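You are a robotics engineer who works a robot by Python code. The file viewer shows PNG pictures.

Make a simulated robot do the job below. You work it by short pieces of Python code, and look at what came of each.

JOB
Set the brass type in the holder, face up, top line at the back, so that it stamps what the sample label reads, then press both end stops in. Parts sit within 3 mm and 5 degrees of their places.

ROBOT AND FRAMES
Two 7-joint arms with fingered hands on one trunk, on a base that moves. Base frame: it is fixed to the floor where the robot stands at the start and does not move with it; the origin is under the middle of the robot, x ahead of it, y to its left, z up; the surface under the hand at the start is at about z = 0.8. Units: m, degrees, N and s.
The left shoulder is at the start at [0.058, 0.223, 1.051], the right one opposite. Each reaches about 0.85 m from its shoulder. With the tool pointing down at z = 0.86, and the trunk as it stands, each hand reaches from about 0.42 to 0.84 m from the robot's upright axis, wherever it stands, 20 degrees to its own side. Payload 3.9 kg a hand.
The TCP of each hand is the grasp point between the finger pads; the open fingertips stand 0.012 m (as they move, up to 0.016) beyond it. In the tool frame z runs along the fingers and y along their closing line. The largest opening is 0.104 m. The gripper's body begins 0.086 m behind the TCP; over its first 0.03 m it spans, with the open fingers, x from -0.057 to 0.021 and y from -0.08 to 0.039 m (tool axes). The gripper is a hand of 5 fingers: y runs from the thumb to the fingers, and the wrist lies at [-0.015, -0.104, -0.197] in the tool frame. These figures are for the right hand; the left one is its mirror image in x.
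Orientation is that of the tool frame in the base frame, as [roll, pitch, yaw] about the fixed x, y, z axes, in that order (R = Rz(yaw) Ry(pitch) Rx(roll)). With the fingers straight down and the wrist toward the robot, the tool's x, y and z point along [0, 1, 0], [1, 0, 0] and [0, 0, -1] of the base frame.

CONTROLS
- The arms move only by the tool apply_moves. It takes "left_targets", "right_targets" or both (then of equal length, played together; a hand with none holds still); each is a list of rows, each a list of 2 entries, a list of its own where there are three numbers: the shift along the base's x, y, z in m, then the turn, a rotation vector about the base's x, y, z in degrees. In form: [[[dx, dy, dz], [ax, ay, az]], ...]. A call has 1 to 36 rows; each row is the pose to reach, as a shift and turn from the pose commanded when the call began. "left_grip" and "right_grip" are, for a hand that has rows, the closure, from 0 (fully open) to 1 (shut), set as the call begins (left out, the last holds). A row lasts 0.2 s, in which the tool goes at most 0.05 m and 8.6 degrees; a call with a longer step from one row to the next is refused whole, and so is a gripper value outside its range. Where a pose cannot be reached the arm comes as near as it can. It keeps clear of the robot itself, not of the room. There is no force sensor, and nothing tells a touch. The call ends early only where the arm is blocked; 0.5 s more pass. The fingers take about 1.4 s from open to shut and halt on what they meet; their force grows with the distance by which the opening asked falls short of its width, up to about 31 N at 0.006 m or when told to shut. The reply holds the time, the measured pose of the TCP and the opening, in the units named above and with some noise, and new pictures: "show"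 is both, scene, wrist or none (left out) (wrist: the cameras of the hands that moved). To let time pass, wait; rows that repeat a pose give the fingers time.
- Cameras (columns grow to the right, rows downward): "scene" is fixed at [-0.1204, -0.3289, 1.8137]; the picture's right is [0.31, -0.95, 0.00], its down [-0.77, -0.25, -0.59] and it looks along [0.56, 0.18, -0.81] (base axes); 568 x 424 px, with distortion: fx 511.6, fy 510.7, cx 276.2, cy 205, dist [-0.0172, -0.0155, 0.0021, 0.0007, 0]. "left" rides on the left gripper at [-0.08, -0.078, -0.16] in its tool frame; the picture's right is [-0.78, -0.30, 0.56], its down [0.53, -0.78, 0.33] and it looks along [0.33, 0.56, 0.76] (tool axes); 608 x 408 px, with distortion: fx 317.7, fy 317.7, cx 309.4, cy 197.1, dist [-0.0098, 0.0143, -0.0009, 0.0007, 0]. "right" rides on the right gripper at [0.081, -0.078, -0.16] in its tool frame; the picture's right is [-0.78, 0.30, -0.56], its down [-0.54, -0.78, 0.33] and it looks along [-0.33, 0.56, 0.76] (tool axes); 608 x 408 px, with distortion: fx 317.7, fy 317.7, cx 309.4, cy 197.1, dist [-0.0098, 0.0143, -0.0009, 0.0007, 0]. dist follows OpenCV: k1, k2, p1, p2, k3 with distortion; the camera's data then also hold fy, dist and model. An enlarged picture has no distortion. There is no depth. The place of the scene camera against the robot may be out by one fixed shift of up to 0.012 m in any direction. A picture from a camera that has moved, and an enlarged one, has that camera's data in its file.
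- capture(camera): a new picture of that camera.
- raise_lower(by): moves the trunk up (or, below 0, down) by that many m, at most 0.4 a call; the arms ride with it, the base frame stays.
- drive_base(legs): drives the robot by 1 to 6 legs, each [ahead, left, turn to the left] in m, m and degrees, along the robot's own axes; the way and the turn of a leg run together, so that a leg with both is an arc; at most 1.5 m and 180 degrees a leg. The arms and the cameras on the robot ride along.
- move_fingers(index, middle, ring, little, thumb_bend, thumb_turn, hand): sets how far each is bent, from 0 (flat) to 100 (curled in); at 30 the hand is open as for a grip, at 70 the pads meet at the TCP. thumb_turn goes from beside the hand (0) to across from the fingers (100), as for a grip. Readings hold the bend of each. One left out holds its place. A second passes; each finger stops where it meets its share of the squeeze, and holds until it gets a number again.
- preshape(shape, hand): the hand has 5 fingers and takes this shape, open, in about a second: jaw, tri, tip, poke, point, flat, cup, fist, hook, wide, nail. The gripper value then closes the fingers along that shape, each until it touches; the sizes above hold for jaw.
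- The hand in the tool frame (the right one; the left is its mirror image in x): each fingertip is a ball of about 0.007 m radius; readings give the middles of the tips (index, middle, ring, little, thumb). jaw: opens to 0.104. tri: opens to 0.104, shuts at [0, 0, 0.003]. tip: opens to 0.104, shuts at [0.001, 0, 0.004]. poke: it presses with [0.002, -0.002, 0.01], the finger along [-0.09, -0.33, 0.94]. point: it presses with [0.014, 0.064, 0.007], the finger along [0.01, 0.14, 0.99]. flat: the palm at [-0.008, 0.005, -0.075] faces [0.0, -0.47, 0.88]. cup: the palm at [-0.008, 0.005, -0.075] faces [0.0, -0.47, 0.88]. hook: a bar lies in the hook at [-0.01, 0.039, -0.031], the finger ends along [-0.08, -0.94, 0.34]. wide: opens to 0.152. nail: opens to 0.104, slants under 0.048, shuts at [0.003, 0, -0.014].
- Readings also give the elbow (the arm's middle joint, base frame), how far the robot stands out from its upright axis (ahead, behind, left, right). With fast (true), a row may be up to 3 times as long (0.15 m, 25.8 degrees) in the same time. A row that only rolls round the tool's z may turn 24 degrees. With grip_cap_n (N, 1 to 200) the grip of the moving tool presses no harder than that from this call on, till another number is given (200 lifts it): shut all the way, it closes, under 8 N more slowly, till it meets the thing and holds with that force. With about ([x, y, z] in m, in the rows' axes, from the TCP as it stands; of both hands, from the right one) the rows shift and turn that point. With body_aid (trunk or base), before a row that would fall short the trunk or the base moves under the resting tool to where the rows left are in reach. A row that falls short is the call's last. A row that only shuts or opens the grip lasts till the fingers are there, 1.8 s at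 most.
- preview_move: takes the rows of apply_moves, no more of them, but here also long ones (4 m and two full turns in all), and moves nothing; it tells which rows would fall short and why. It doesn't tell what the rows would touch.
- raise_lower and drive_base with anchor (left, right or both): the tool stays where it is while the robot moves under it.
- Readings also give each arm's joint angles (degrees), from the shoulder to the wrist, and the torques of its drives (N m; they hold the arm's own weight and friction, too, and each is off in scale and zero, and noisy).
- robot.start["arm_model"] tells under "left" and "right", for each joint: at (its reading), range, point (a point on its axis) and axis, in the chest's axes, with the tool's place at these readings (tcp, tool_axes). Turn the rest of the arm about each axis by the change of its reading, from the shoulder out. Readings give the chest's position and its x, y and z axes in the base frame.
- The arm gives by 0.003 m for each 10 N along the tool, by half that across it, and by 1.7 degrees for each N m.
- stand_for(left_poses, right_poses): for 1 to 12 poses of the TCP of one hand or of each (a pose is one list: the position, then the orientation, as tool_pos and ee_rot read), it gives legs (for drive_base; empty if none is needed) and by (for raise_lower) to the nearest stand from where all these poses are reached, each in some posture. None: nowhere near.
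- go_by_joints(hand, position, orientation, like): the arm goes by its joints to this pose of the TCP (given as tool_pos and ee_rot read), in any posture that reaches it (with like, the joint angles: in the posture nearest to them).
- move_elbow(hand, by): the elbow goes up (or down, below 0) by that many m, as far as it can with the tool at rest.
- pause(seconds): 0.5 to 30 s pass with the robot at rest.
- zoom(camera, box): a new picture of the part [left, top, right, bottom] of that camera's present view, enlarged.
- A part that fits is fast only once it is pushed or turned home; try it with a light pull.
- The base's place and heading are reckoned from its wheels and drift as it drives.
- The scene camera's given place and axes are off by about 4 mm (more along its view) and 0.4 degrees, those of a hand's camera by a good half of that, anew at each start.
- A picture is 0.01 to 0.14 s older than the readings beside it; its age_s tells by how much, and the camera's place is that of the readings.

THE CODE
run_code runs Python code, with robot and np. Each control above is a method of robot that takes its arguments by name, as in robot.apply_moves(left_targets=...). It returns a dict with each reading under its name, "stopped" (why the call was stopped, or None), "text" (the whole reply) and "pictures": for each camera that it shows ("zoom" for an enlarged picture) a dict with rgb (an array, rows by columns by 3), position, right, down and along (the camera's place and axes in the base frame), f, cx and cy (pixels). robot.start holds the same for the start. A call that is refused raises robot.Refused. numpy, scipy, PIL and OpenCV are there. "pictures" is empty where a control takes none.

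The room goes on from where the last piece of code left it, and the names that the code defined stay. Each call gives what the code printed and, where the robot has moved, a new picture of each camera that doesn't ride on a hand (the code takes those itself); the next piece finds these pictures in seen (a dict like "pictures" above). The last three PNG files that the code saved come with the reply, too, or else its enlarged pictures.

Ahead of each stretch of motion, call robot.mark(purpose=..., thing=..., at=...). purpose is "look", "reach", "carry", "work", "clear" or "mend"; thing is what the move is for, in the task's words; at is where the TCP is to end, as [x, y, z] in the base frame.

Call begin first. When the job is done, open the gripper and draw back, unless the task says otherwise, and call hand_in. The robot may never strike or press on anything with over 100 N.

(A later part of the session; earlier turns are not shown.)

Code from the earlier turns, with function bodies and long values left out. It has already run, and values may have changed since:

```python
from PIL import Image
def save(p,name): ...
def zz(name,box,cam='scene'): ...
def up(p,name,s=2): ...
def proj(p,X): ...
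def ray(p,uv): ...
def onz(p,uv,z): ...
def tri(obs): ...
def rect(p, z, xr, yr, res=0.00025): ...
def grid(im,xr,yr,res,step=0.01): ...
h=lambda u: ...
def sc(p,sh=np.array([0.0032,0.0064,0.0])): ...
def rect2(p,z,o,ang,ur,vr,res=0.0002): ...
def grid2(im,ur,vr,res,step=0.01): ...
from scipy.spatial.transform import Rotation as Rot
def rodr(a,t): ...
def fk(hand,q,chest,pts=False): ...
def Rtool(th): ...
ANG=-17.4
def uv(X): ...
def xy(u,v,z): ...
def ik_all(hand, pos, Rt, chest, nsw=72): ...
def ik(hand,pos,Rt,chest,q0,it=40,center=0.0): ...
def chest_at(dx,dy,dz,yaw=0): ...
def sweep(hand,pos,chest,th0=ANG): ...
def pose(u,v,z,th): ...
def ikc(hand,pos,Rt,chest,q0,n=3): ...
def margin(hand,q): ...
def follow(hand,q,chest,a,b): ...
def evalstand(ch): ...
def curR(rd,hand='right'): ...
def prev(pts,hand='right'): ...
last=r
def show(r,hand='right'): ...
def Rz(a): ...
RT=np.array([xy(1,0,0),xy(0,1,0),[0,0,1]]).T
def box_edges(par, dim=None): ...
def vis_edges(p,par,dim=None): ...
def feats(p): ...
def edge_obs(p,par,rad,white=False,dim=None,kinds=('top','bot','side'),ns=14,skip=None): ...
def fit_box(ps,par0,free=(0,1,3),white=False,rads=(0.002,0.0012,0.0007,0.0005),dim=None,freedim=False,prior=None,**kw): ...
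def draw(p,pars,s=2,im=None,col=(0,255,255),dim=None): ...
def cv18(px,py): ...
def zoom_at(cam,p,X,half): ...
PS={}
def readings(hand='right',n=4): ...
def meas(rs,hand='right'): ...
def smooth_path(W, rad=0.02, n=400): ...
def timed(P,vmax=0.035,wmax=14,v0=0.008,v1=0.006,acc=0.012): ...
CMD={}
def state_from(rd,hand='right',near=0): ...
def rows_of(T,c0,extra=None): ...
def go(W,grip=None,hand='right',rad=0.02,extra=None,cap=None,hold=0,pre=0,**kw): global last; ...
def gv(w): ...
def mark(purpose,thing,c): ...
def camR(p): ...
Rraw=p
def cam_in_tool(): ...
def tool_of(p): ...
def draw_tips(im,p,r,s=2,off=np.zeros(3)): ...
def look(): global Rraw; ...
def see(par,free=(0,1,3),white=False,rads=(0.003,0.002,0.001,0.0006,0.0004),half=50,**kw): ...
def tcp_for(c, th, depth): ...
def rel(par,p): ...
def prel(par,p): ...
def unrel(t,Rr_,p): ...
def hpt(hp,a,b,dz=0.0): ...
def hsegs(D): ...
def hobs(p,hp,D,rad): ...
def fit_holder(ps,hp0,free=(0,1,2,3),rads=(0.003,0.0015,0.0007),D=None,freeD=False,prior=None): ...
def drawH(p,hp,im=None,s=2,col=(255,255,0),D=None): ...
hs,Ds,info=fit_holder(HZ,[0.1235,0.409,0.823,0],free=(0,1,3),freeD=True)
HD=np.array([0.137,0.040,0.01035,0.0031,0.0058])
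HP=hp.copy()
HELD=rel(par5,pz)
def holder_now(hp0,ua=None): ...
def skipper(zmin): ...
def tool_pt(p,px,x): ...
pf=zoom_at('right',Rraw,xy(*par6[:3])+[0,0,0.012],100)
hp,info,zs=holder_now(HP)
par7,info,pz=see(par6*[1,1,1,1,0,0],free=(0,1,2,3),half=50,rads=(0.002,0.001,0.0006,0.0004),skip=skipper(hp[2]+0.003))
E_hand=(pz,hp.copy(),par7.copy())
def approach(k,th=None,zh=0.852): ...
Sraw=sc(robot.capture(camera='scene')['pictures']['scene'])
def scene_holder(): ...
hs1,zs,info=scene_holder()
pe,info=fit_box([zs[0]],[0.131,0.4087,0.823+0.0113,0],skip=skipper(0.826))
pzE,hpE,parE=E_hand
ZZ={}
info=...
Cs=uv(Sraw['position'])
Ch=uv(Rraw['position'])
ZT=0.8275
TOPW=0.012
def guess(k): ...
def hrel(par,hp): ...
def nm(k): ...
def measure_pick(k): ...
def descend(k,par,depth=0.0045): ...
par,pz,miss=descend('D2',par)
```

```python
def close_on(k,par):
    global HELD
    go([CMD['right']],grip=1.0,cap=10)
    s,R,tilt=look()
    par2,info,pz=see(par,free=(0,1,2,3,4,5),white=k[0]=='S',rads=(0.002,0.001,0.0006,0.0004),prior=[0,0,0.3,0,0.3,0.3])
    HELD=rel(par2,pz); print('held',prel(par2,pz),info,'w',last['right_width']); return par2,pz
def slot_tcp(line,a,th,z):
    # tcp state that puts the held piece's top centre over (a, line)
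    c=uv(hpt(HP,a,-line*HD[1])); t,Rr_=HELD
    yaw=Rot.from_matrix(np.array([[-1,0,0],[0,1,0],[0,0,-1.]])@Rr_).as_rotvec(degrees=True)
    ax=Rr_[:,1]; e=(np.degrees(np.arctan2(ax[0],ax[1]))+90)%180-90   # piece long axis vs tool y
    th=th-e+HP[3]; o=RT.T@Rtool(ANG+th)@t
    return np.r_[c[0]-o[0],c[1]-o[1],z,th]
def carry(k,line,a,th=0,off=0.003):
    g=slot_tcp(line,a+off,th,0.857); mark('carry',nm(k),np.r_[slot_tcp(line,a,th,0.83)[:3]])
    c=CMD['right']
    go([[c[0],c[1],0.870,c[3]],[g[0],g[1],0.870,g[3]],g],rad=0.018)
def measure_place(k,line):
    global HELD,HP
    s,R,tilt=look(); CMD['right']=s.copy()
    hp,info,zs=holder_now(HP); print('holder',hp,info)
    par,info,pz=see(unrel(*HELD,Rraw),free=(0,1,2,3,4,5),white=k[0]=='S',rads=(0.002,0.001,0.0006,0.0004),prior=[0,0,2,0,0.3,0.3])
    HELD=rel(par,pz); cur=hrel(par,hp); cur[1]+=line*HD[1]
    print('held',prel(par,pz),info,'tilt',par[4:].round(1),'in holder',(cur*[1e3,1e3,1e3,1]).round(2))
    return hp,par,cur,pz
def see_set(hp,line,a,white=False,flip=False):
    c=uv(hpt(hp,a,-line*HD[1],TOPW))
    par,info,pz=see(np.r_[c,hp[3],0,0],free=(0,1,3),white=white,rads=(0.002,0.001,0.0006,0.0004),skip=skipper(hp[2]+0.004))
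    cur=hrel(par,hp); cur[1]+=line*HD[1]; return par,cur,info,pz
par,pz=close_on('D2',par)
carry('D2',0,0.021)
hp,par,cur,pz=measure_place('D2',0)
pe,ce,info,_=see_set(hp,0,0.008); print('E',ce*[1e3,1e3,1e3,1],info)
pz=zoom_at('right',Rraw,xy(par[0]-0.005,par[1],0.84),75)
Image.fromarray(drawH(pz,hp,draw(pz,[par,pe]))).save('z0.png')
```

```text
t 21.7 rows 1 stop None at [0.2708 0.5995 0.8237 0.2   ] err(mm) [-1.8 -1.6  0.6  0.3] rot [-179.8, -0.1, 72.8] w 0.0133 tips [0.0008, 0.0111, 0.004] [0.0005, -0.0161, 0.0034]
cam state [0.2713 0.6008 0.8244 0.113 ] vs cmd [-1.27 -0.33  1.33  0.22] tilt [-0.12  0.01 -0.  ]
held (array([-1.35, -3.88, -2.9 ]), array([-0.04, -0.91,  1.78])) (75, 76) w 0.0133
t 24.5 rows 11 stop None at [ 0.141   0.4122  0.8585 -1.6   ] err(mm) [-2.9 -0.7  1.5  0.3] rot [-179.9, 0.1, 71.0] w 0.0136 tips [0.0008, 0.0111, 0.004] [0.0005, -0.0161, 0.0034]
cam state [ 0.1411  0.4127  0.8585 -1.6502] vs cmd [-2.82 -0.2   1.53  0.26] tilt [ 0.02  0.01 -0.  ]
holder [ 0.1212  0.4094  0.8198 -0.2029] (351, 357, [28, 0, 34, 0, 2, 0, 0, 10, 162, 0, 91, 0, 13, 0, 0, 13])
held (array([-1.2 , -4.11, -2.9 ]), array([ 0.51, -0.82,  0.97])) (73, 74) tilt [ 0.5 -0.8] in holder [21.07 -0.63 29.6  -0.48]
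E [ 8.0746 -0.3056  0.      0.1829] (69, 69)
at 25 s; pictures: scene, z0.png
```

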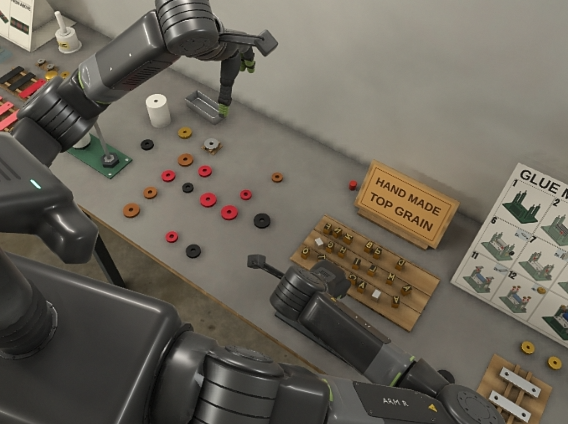

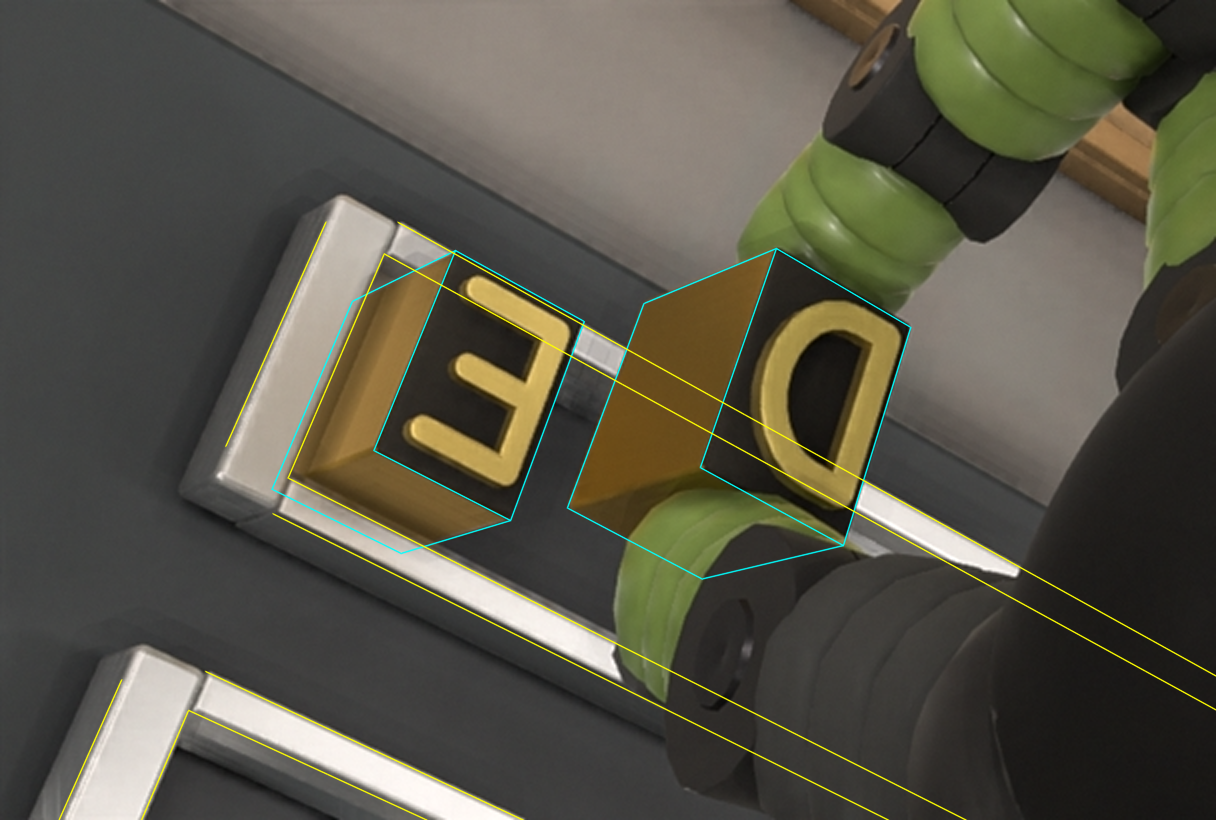

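```python
def set_down(k,line,cur,a_enter,a_end,zend=0.0005):
    s=CMD['right']; g=s+np.array([a_end,0,zend,0])-cur; dx=a_enter-a_end
    mark('carry',nm(k),g)
    go([g+[dx,0,0.023,0],g+[dx,0,0.0005,0],g],rad=0.003,vmax=0.008,v0=0.004,v1=0.0015,acc=0.003,hold=1)
def check_set(k,line,held=True,par0=None):
    s,R,tilt=look(); hp,info,zs=holder_now(HP); print('holder',hp,info[:2])
    if held:
        par,info,pz=see(unrel(*HELD,Rraw),free=(0,1,2,3,4,5),white=k[0]=='S',rads=(0.002,0.001,0.0006,0.0004),prior=[0,0,2,0,0.3,0.3],skip=skipper(hp[2]+0.004))
        cur=hrel(par,hp); cur[1]+=line*HD[1]; print('held',prel(par,pz),info,'tilt',par[4:].round(1),'in holder',(cur*[1e3,1e3,1e3,1]).round(2))
    else:
        par,cur,info,pz=see_set(hp,line,par0,white=k[0]=='S'); print('set',(cur*[1e3,1e3,1e3,1]).round(2),info)
    return hp,par,cur,pz
set_down('D2',0,cur,0.0081+0.013+0.002,0.0192)
hp,par,cur,pz=check_set('D2',0)
pe,ce,info,_=see_set(hp,0,0.007); print('E',ce*[1e3,1e3,1e3,1],info)
pz=zoom_at('right',Rraw,xy(par[0]-0.005,par[1],0.828),60)
Image.fromarray(drawH(pz,hp,draw(pz,[par,pe]))).save('z0.png')
```

```text
t 26.0 rows 7 stop None at [ 0.1407  0.4115  0.8301 -1.1   ] err(mm) [ 1.5 -1.9  0.7  0.1] rot [-179.9, 0.0, 71.5] w 0.0137 tips [0.0008, 0.0111, 0.004] [0.0005, -0.0161, 0.0034]
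cam state [ 0.1414  0.4139  0.8293 -1.1194] vs cmd [ 2.25  0.57 -0.14  0.05] tilt [ 0.04  0.04 -0.  ]
holder [ 0.1222  0.41    0.82   -0.0754] (256, 275)
held (array([-0.4 , -3.67, -2.89]), array([  1.26, -26.97,   1.49])) (48, 52) tilt [  1.1 -27. ] in holder [24.12  0.51  0.19  0.46]
E [ 6.6276 -0.3625  0.      0.0973] (61, 67)
at 26 s; pictures: scene, z0.png
```

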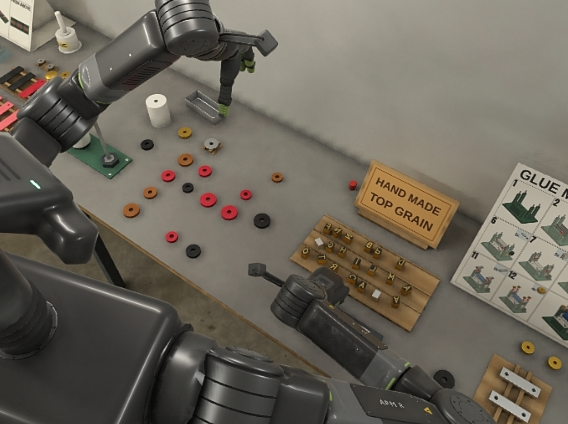

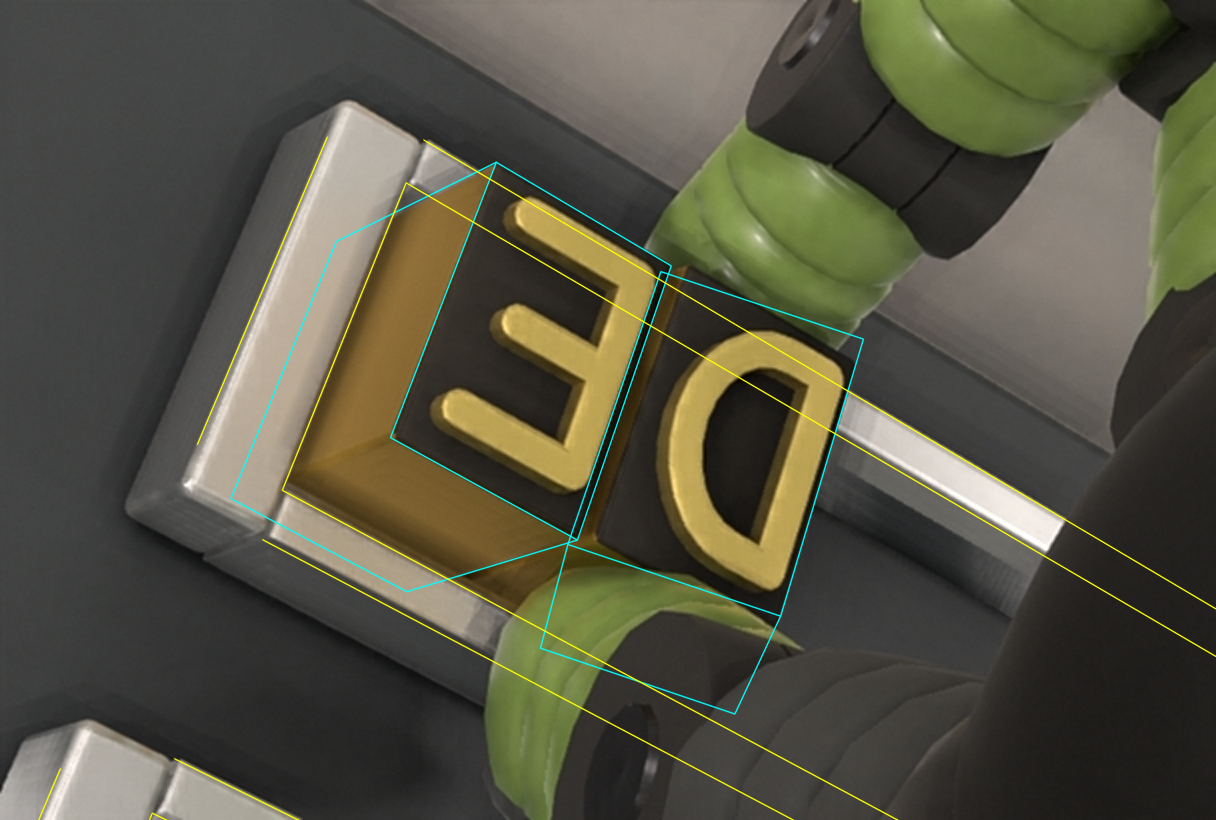

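```python
for pr in ([0,0,2,0,3,3],[0,0,0.1,0,3,3]):
    par,info,pz=see(unrel(*HELD,Rraw),free=(0,1,2,3,4,5),rads=(0.0007,0.0005,0.0003),prior=pr,kinds=('top',),skip=skipper(hp[2]+0.004))
    cur=hrel(par,hp); print('held',prel(par,pz),info,'tilt',par[4:].round(1),'in holder',(cur*[1e3,1e3,1e3,1]).round(2))
Image.fromarray(draw(pz,[par])).save('z0.png')
pz2=zoom_at('right',Rraw,xy(par[0]-0.006,par[1],par[2]),30); up(pz2,'z1.png')
```

```text
held (array([-1.24, -3.85, -2.9 ]), array([ 0.52, -0.86,  1.2 ])) (43, 44) tilt [ 0.6 -0.9] in holder [20.51  0.22  0.2   0.15]
held (array([-0.86, -4.17, -3.63]), array([ 0.51, -0.83,  1.12])) (43, 44) tilt [ 0.5 -0.9] in holder [20.12 -0.1   0.92  0.08]
at 26 s; pictures: z0.png, z1.png
```

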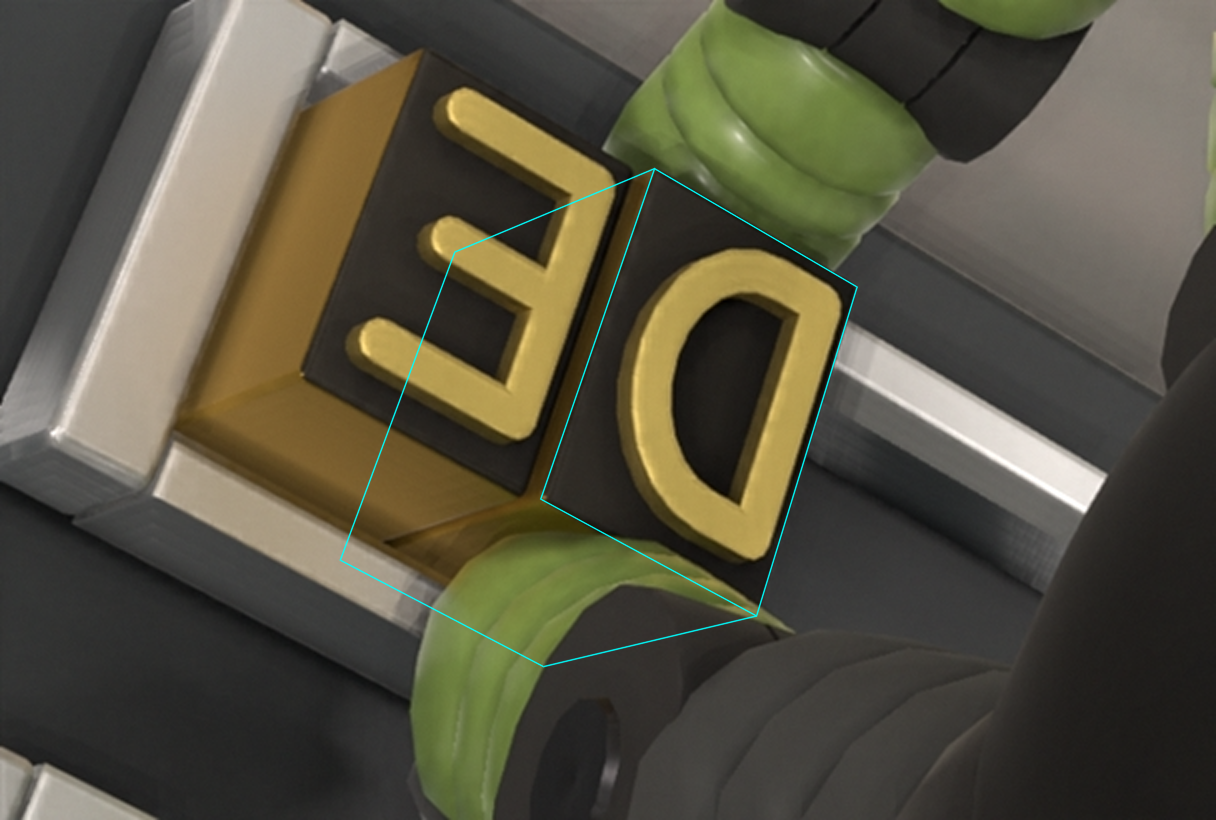

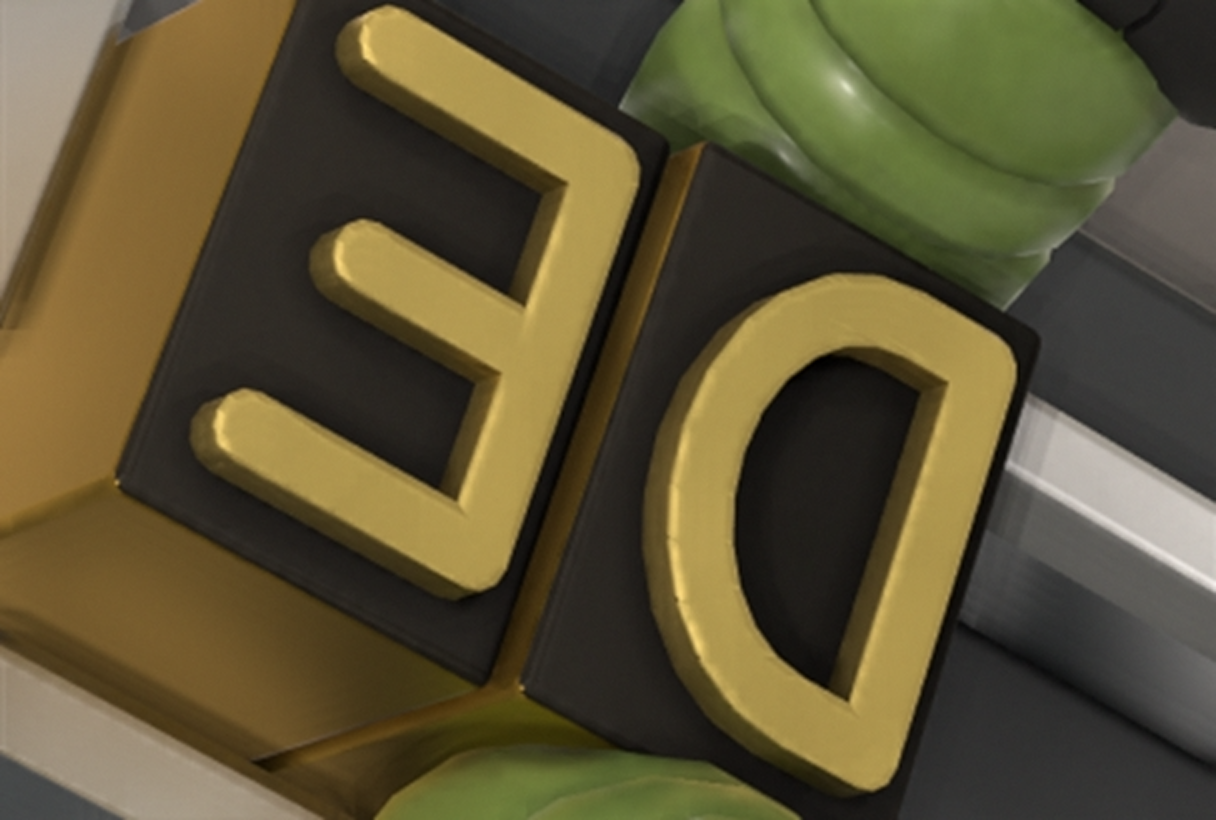

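```python
def release(k,w=0.026):
    mark('clear',nm(k),CMD['right']); go([CMD['right']],grip=gv(w))
release('D2')
hp,par,cur,pz=check_set('D2',0,False,0.020)
pe,ce,info,_=see_set(hp,0,0.007); print('E',ce*[1e3,1e3,1e3,1],info)
pz=zoom_at('right',Rraw,xy(par[0]-0.005,par[1],0.828),60)
Image.fromarray(drawH(pz,hp,draw(pz,[par,pe]))).save('z0.png')
def prev2(pts,hand='right'):
    T=timed(smooth_path([CMD[hand]]+list(pts),0.02),wmax=8.2)
    return robot.preview_move(**{hand+'_targets':rows_of(T,CMD[hand])})
c=CMD['right']; g=tcp_for(guess('N2'),88,0.004)
print(prev2([[c[0],c[1],0.862,c[3]],[g[0],g[1],0.862,88],g,[g[0],g[1],0.87,88],[0.13,0.367,0.87,180],[0.13,0.367,0.83,180]])['text'])
```

```text
t 27.5 rows 1 stop None at [ 0.1416  0.4117  0.8289 -1.    ] err(mm) [ 2.4 -1.7 -0.5  0.2] rot [-179.8, 0.0, 71.6] w 0.0273 tips [-0.0005, 0.0191, 0.0041] [0.0, -0.0214, 0.003]
cam state [ 0.1409  0.4137  0.8287 -1.1405] vs cmd [ 1.68  0.32 -0.76  0.03] tilt [ 0.06 -0.15  0.  ]
holder [ 0.1224  0.41    0.8206 -0.1467] (196, 210)
set [19.39 -0.56  0.    0.2 ] (65, 67)
E [ 6.4048 -0.5445  0.      0.0633] (57, 66)
right hand would fall short: row 25, 26, 27 (row 25: joint 6, 7 at its end (1 is at the shoulder); short by 0.007 m and 109.0 degrees; another posture of the arm reaches the last pose; with body_aid the robot looks for a place from which the rows are in reach)
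right fingertips at the last pose, as now bent (base frame): [[0.292, -0.229, 0.825], [0.316, -0.228, 0.879], [0.324, -0.213, 0.886], [0.329, -0.202, 0.893], [0.332, -0.242, 0.826]]
at 28 s; pictures: scene, z0.png
```

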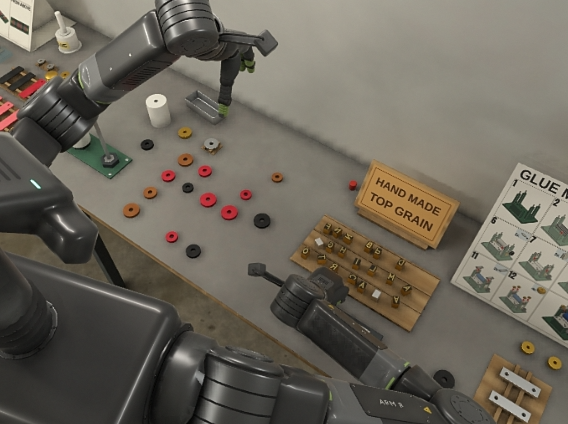

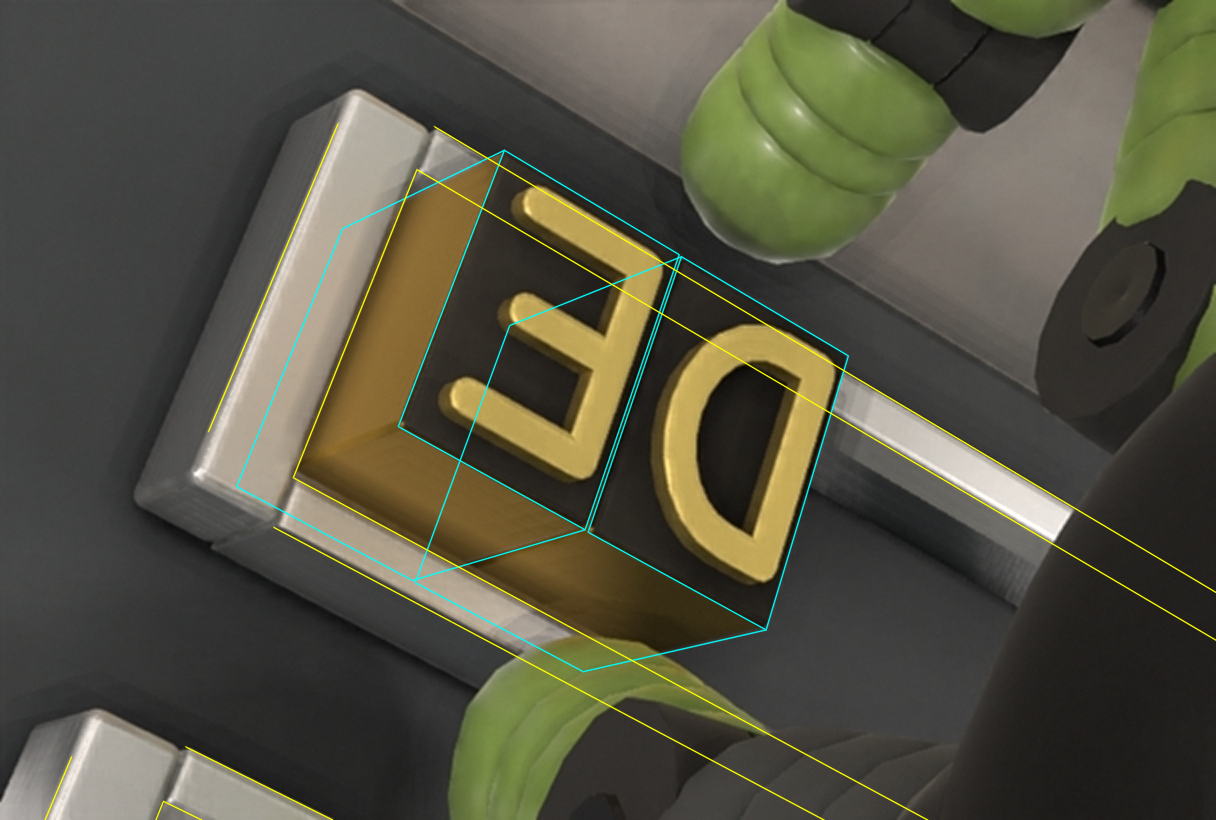

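```python
print(prev2([[c[0],c[1],0.862,c[3]],[g[0],g[1],0.862,88],g,[g[0],g[1],0.87,88],[0.13,0.367,0.87,178],[0.13,0.367,0.83,178]])['text'])
print(prev2([[c[0],c[1],0.862,c[3]],[0.13,0.367,0.87,178],[0.163,0.542,0.87,178],[0.163,0.542,0.82,178]])['text'])
print(prev2([[c[0],c[1],0.862,c[3]],[0.13,0.367,0.87,178],[0.277,0.51,0.87,178],[0.277,0.51,0.82,178]])['text'])
ch=(np.array(last['chest position']),np.array(last['chest axes'])); q=np.array(last['right_joint angles']); print(q,ch[0])
seq=[c,(.114,.59,.82,88),(.13,.367,.83,180),(.163,.545,.82,188),(.142,.367,.83,180),(.277,.512,.82,207),(.155,.372,.83,0)]
for a,b in zip(seq[:-1],seq[1:]):
    q,m=follow('right',q,ch,a,b); _,_,P,_=fk('right',q,ch,True); print(b,q.round(),round(m),'elbow',uv(P[3]),'wrist',uv(P[5]))
```

```text
every row is in reach
right fingertips at the last pose, as now bent (base frame): [[0.292, -0.229, 0.825], [0.316, -0.228, 0.879], [0.325, -0.214, 0.886], [0.33, -0.203, 0.893], [0.331, -0.243, 0.826]]
every row is in reach
right fingertips at the last pose, as now bent (base frame): [[0.449, -0.312, 0.815], [0.474, -0.312, 0.869], [0.482, -0.297, 0.876], [0.488, -0.287, 0.883], [0.489, -0.326, 0.816]]
every row is in reach
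right fingertips at the last pose, as now bent (base frame): [[0.384, -0.412, 0.815], [0.409, -0.411, 0.869], [0.417, -0.397, 0.876], [0.423, -0.386, 0.883], [0.424, -0.426, 0.816]]
[ 25.   59.2 -61.9 129.4  10.1 -81.5  86.7] [-0.0202 -0.0072  1.2297]
(0.114, 0.59, 0.82, 88) [ 51.  43. -56.  61.  98. -64. -70.] 21 elbow [0.3498 0.3343 1.0758] wrist [0.2189 0.6014 1.0173]
(0.13, 0.367, 0.83, 180) [  73.   49. -103.   96.  109.  -82. -120.] 33 elbow [0.3657 0.3592 1.1553] wrist [0.115  0.4715 1.0273]
(0.163, 0.545, 0.82, 188) [  74.   27. -102.   38.  109. -101. -161.] 11 elbow [0.2486 0.3931 1.1375] wrist [0.1336 0.6464 1.0172]
(0.142, 0.367, 0.83, 180) [  73.   50. -103.   97.  109.  -82. -121.] 22 elbow [0.3746 0.3545 1.1571] wrist [0.127  0.4715 1.0273]
(0.277, 0.512, 0.82, 207) [  69.   48.  -93.   65.   89. -103. -170.] -1 elbow [0.3619 0.3569 1.1399] wrist [0.2123 0.5912 1.0193]
(0.155, 0.372, 0.83, 0) [ 19.  64. -61. 135.   6. -81.  89.] 9 elbow [0.465  0.2216 1.0795] wrist [0.17   0.2675 1.0272]
at 28 s; pictures: scene
```

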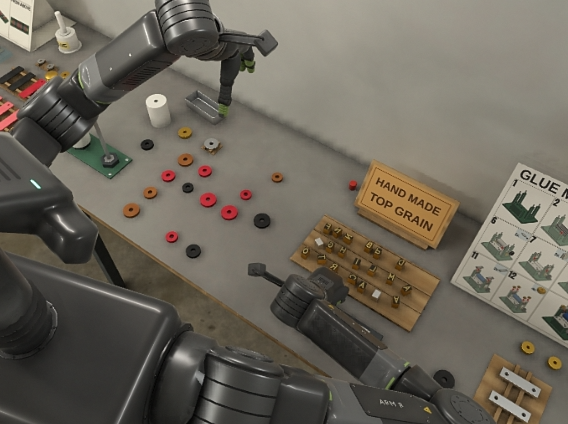

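```python
def clearance(k,th,gone,w=0.027):
    c=PS[k][:2]; d=np.array([-np.sin(np.radians(th)),np.cos(np.radians(th))]); best=(1,None)
    for sg in (1,-1):
        for t in np.linspace(w/2+0.007,w/2+0.013,5):
            f=c+sg*t*d
            for o in PS:
                if o==k or o in gone: continue
                q=Rz(-PS[o][3])[:2,:2]@(f-PS[o][:2]); dd=np.linalg.norm(np.maximum(np.abs(q)-[0.0065,0.009],0))-0.0075
                if dd<best[0]: best=(dd,o,sg)
    return best
gone={'E','D2'}
ORDER=['N1','I','A3','R','G','S2','P','O','T','A2','M','S1','D1','N2','A1','H']
for k in ORDER:
    th=(PS[k][3]+90)%180-90; print(k,round(th),clearance(k,th,gone)); gone.add(k)
approach('N1')
s,par,pz=measure_pick('N1')
Image.fromarray(draw(pz,[par])).save('z0.png')
```

```text
N1 -14 (np.float64(0.004090142375080069), 'G', -1)
I 8 (np.float64(-0.0012683612170013006), 'C', -1)
A3 27 (np.float64(0.005697621890275345), 'A2', 1)
R -6 (np.float64(0.005366668955160414), 'H', 1)
G 3 (np.float64(-0.005490781436015312), 'T', -1)
S2 1 (np.float64(0.010236302863761253), 'M', 1)
P 5 (np.float64(0.0031618583823774127), 'L', -1)
O 1 (np.float64(0.002459103629538901), 'S1', 1)
T -50 (np.float64(0.009617150608230034), 'H', 1)
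A2 -29 (np.float64(0.019329746865461947), 'M', -1)
M 10 (np.float64(0.002139647592363453), 'D1', 1)
S1 61 (np.float64(0.019498759450148104), 'F', 1)
D1 -2 (np.float64(0.031439852962790685), 'L', -1)
N2 88 (np.float64(0.009285429449159558), 'B', -1)
A1 3 (np.float64(0.005396355476282302), 'L', 1)
H 2 (np.float64(0.030116480537305867), 'B', 1)
t 29.7 rows 9 stop None at [  0.0862   0.5946   0.8512 -13.4   ] err(mm) [ 1.6  0.  -0.8  0.2] rot [-179.9, -0.1, 59.2] w 0.0272 tips [-0.0005, 0.0191, 0.0041] [0.0, -0.0214, 0.003]
cam state [  0.0867   0.5944   0.8529 -13.5337] vs cmd [ 2.13 -0.23  0.87  0.06] tilt [-0.12 -0.01 -0.  ]
piece [  0.0856   0.59     0.8277 -14.3388] (121, 121)
at 30 s; pictures: scene, z0.png
```

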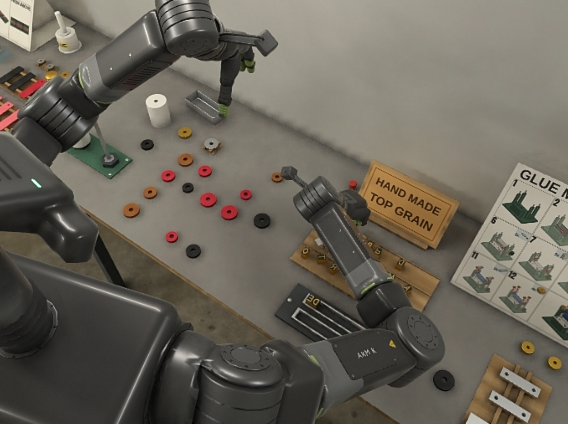

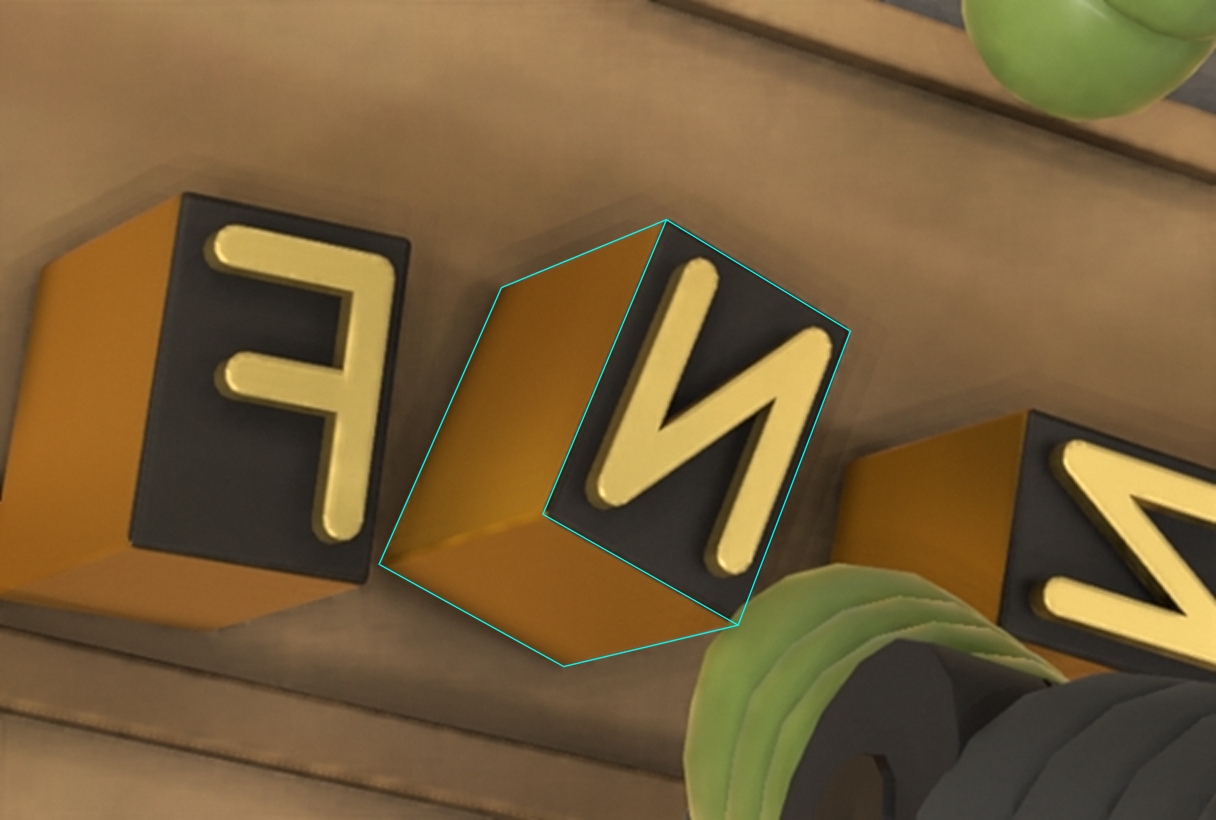

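```python
def pick_and_carry(k,par,line,a,th=0,depth=0.0045,off=0.003,tol=1.6):
    par,pz,miss=descend(k,par,depth)
    if max(abs(miss[0]),abs(miss[1]))>tol or miss[2]<-1.7 or miss[2]>2.0:
        print('correcting'); c=CMD['right']; go([c+miss/[1e3,1e3,1e3,1]],vmax=0.003,v0=0.002,v1=0.002)
    par,pz=close_on(k,par)
    carry(k,line,a,th,off)
    return measure_place(k,line)
hp,par,cur,pz=pick_and_carry('N1',par,1,0.0065,depth=0.004)
pz=zoom_at('right',Rraw,xy(par[0]-0.005,par[1],0.84),75)
Image.fromarray(drawH(pz,hp,draw(pz,[par]))).save('z0.png')
```

```text
t 30.8 rows 4 stop None at [  0.0844   0.5933   0.8232 -14.4   ] err(mm) [-1.  -0.1 -1.4 -0.1] rot [-179.7, -0.1, 58.2] w 0.0272 tips [-0.0005, 0.0191, 0.0041] [0.0, -0.0214, 0.003]
cam state [  0.0842   0.5943   0.8228 -14.2248] vs cmd [-1.23  0.91 -1.74  0.11] tilt [-0.23 -0.07 -0.  ]
piece [  0.0848   0.5903   0.8267 -14.2022] (111, 116) miss [ 0.4  -0.52  0.81  0.02]
t 32.3 rows 1 stop None at [  0.0846   0.5931   0.8233 -14.4   ] err(mm) [-0.9 -0.3 -1.3 -0.1] rot [-179.7, -0.1, 58.2] w 0.0144 tips [0.0012, 0.0131, 0.0038] [-0.0007, -0.0153, 0.0026]
cam state [  0.0843   0.5942   0.823  -14.2252] vs cmd [-1.14  0.76 -1.6   0.11] tilt [-0.22 -0.06 -0.  ]
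held (array([-1.29, -2.33, -3.87]), array([-1.41, -0.42,  1.03])) (77, 80) w 0.0144
t 35.4 rows 10 stop None at [ 0.1294  0.3719  0.8542 -1.1   ] err(mm) [ 0.1  0.5 -2.8  0. ] rot [-179.7, 0.0, 71.5] w 0.0143 tips [0.0012, 0.0131, 0.0038] [-0.0007, -0.0153, 0.0026]
cam state [ 0.1286  0.3726  0.8547 -1.0795] vs cmd [-0.71  1.21 -2.3   0.07] tilt [-0.07 -0.2  -0.  ]
holder [ 0.1218  0.4091  0.8204 -0.0333] (130, 141, [19, 0, 32, 0, 0, 0, 0, 1, 29, 0, 30, 0, 13, 0, 0, 13])
held (array([-1.16, -2.3 , -3.87]), array([-1.31, -0.48,  0.69])) (74, 75) tilt [-1.5 -0.4] in holder [ 7.99  0.9  26.14 -0.36]
at 35 s; pictures: scene, z0.png
```

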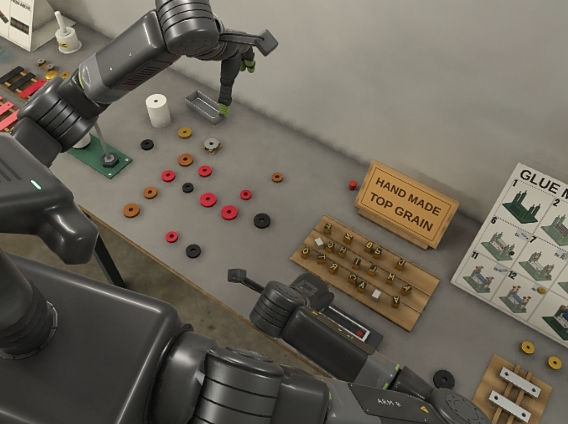

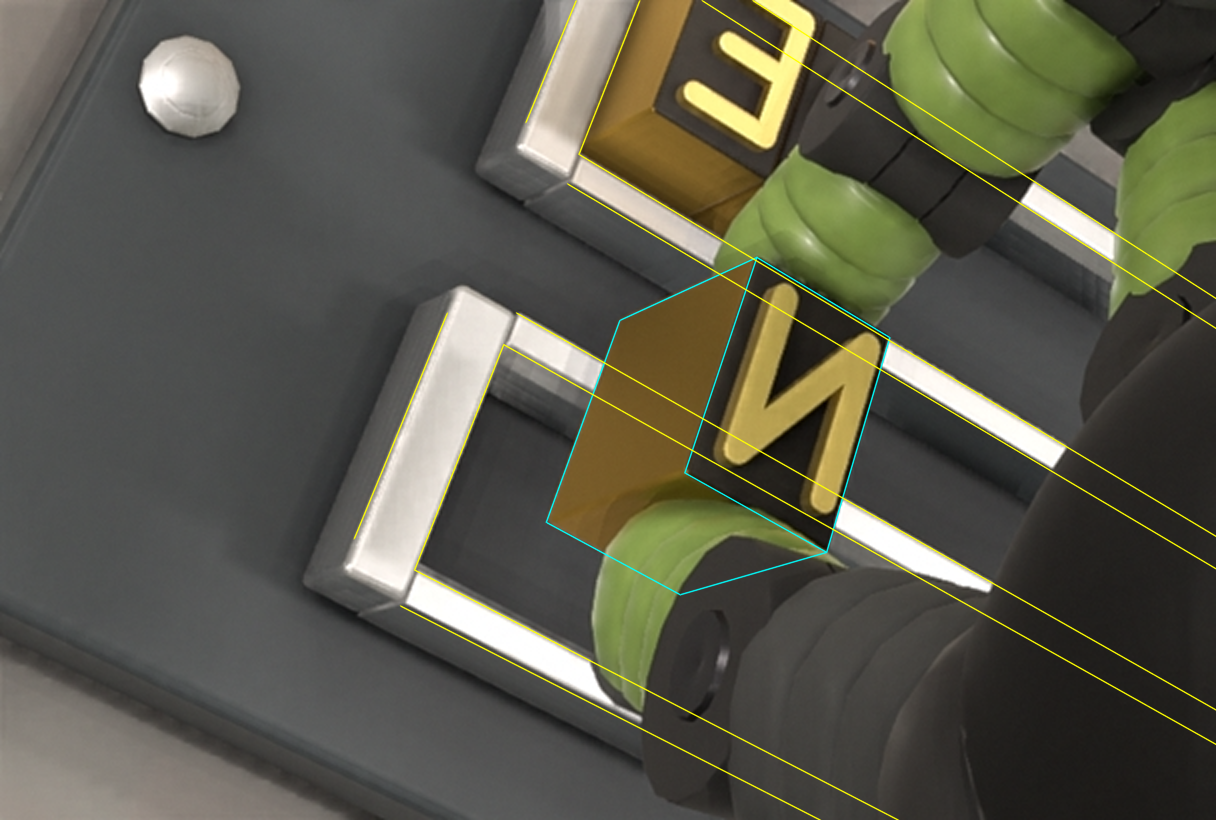

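```python
def bias(th):
    sg=1 if abs(th)<90 else -1
    return np.array([-0.0007*sg,-0.0005*sg,0.0014,0])
def check_set(k,line,held=True,par0=None):
    s,R,tilt=look(); hp,info,zs=holder_now(HP); print('holder',hp,info[:2])
    if held:
        par,info,pz=see(unrel(*HELD,Rraw),free=(0,1,2,3,4,5),white=k[0]=='S',rads=(0.0008,0.0005,0.0003),prior=[0,0,2,0,1,1],kinds=('top',))
        cur=hrel(par,hp)+bias(s[3]); cur[1]+=line*HD[1]; print('held',prel(par,pz),info,'tilt',par[4:].round(1),'in holder (unbiased)',(cur*[1e3,1e3,1e3,1]).round(2))
    else:
        par,cur,info,pz=see_set(hp,line,par0,white=k[0]=='S'); print('set',(cur*[1e3,1e3,1e3,1]).round(2),info)
    return hp,par,cur,pz
def snap(par,hp,name='z0.png',half=60):
    pz=zoom_at('right',Rraw,xy(par[0]-0.004,par[1],par[2]-0.004),half)
    Image.fromarray(draw(pz,[par])).save(name)
set_down('N1',1,cur+bias(0),0.0065+0.002,0.0060,zend=0.0008)
hp,par,cur,pz=check_set('N1',1); snap(par,hp,half=80)
```

```text
t 37.0 rows 7 stop None at [ 0.1274  0.372   0.8297 -1.1   ] err(mm) [ 0.1 -0.2  1.7 -0.4] rot [-179.7, 0.1, 71.5] w 0.0144 tips [0.0012, 0.0131, 0.0038] [-0.0007, -0.0153, 0.0026]
cam state [ 0.1282  0.3726  0.8298 -1.2208] vs cmd [ 0.98  0.43  1.87 -0.5 ] tilt [ 0.07 -0.1   0.  ]
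holder [ 0.1236  0.4099  0.82   -0.1206] (82, 91)
held (array([-1.16, -2.52, -3.87]), array([-1.3 , -2.04,  1.03])) (41, 42) tilt [-1.4 -2.1] in holder (unbiased) [ 5.53 -0.56  3.06 -0.07]
at 37 s; pictures: scene, z0.png
```

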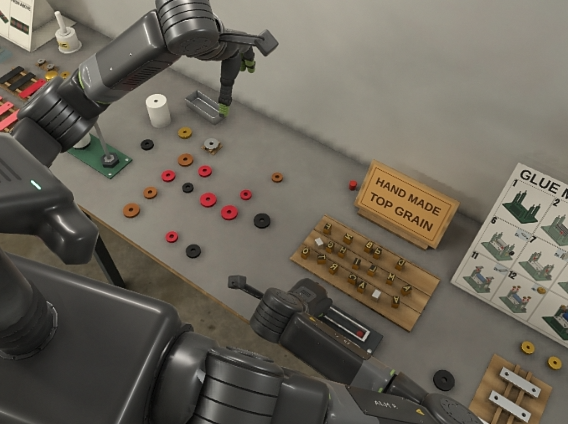

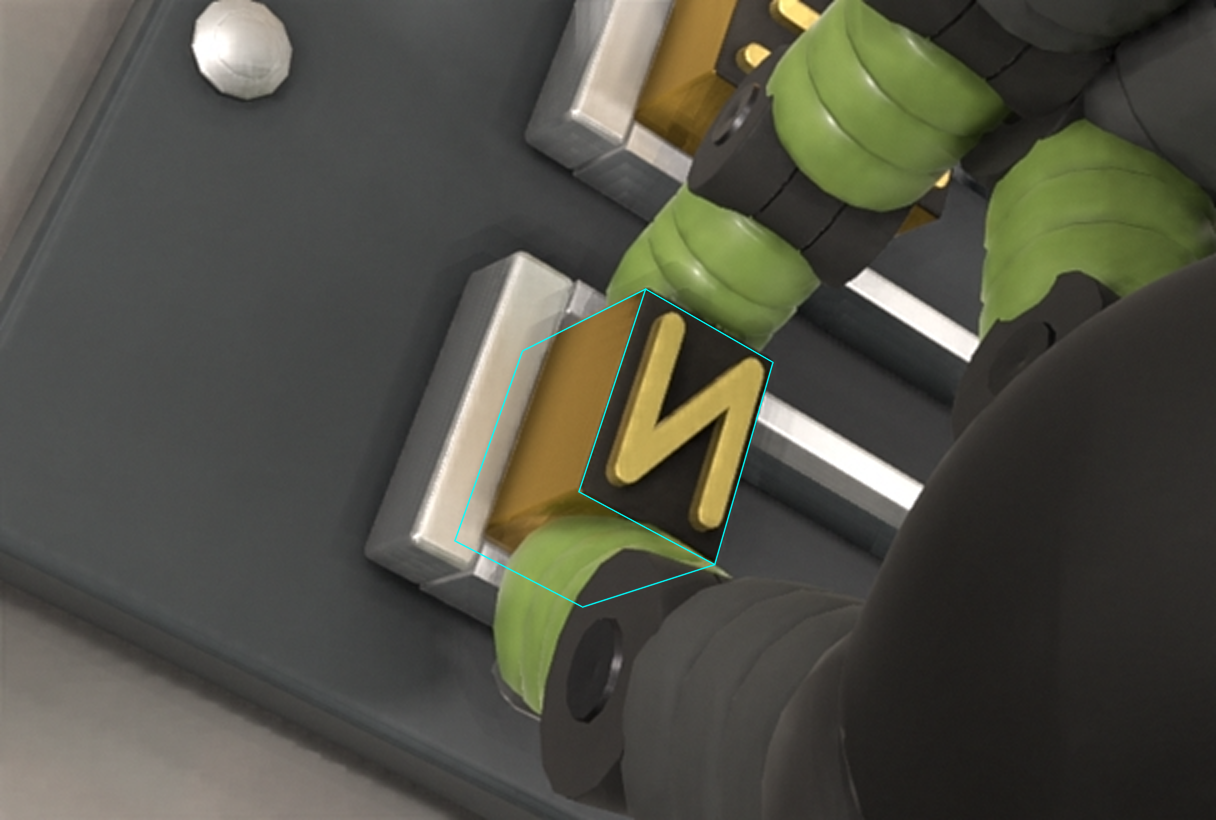

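```python
mark('clear',nm('N1'),CMD['right'])
c=CMD['right']; go([c+[0.0004,-0.0005,0.0015,0]],grip=gv(0.0215),hold=3)
hp,par,cur,pz=check_set('N1',1,False,0.007)
pe,ce,info,_=see_set(hp,0,0.0065); print('E',ce*[1e3,1e3,1e3,1],info)
snap(par,hp,half=70)
```

```text
t 38.3 rows 4 stop None at [ 0.128   0.3706  0.8297 -1.1   ] err(mm) [ 0.4 -1.1  0.2 -0.4] rot [-179.7, 0.0, 71.5] w 0.0202 tips [0.0, 0.017, 0.0046] [0.0001, -0.0186, 0.0037]
cam state [ 0.1285  0.3717  0.8302 -1.1267] vs cmd [ 0.81 -0.05  0.7  -0.4 ] tilt [-0.11 -0.16 -0.  ]
holder [ 0.123   0.4092  0.8201 -0.0721] (82, 96)
set [ 7.03 -0.44  0.   -0.05] (58, 58)
E [ 6.5691 -0.5571  0.     -0.1232] (39, 41)
at 38 s; pictures: scene, z0.png
```

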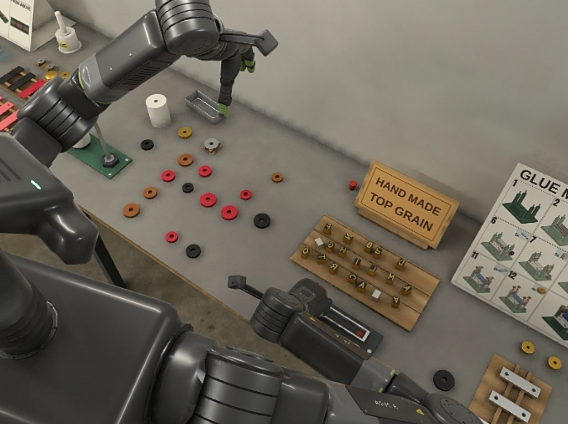

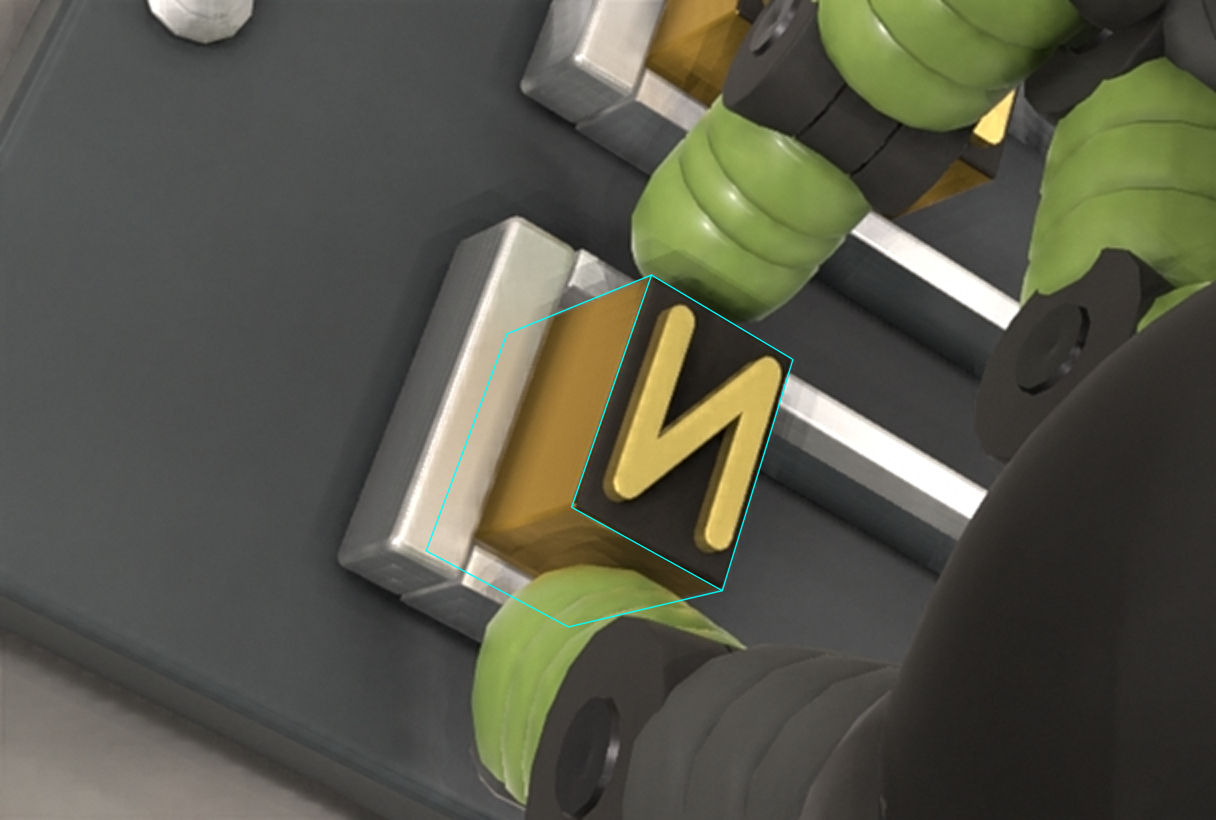

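```python
def approach(k,th=None,zh=0.850):
    c=guess(k); th=((c[3]+90)%180-90) if th is None else th; g=tcp_for(c,th,0.003); mark('reach',nm(k),g)
    c0=CMD['right']; hv=g.copy(); hv[2]=zh
    return go([[c0[0],c0[1],0.864,c0[3]],[hv[0],hv[1],0.864,th],hv],rad=0.018,v0=0.005,acc=0.010)
def descend(k,par,depth=0.003,grip=None,dv=0.0):
    s=CMD['right']; th=s[3]+((par[3]-s[3]+90)%180-90)
    g=tcp_for(par,th,depth)+[0,dv,0,0]; mark('reach',nm(k),g)
    go([g+[0,0,0.012,0],g],rad=0.007,vmax=0.010,v0=0.006,v1=0.003,acc=0.004,grip=grip)
    s,R,tilt=look()
    par2,info,pz=see(par,free=(0,1,2,3),white=k[0]=='S',rads=(0.002,0.001,0.0006,0.0004),prior=[0,0,0.3,0,0,0])
    miss=(tcp_for(par2,s[3]+((par2[3]-s[3]+90)%180-90),depth)-s)*[1e3,1e3,1e3,1]; print('piece',par2[:4],info,'miss',miss.round(2))
    return par2,pz,miss
approach('I')
s,par,pz=measure_pick('I')
pc,info,_=see(guess('C'),free=(0,1,2,3),prior=[0,0,0.5,0,0,0]); print('C',pc,info)
par,pz,miss=descend('I',par,grip=gv(0.025),dv=0.0005)
pz=zoom_at('right',Rraw,xy(*par[:3]),90); Image.fromarray(draw(pz,[par])).save('z0.png')
```

```text
t 40.7 rows 9 stop None at [0.1606 0.5469 0.85   7.8   ] err(mm) [-1.1 -0.9  0.  -0.4] rot [179.9, -0.3, 80.4] w 0.0216 tips [0.0007, 0.0178, 0.0043] [0.0002, -0.0186, 0.0035]
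cam state [0.1612 0.548  0.852  7.7233] vs cmd [-0.53  0.28  1.96 -0.46] tilt [-0.23  0.02 -0.  ]
piece [0.165  0.5446 0.828  7.7909] (103, 104)
C [ 0.1768  0.5063  0.829  96.2483  0.      0.    ] (121, 122)
t 41.9 rows 4 stop None at [0.1649 0.5476 0.8238 8.1   ] err(mm) [ 1.4 -0.7 -2.1  0.3] rot [-179.9, -0.3, 80.7] w 0.0231 tips [-0.0005, 0.0196, 0.0045] [-0.0008, -0.0204, 0.0028]
cam state [0.1627 0.5475 0.8233 8.1813] vs cmd [-0.8  -0.73 -2.65  0.39] tilt [-0.39 -0.11 -0.  ]
piece [0.1632 0.5445 0.8263 7.9058] (108, 110) miss [-0.99  0.14  0.97 -0.28]
at 42 s; pictures: scene, z0.png
```

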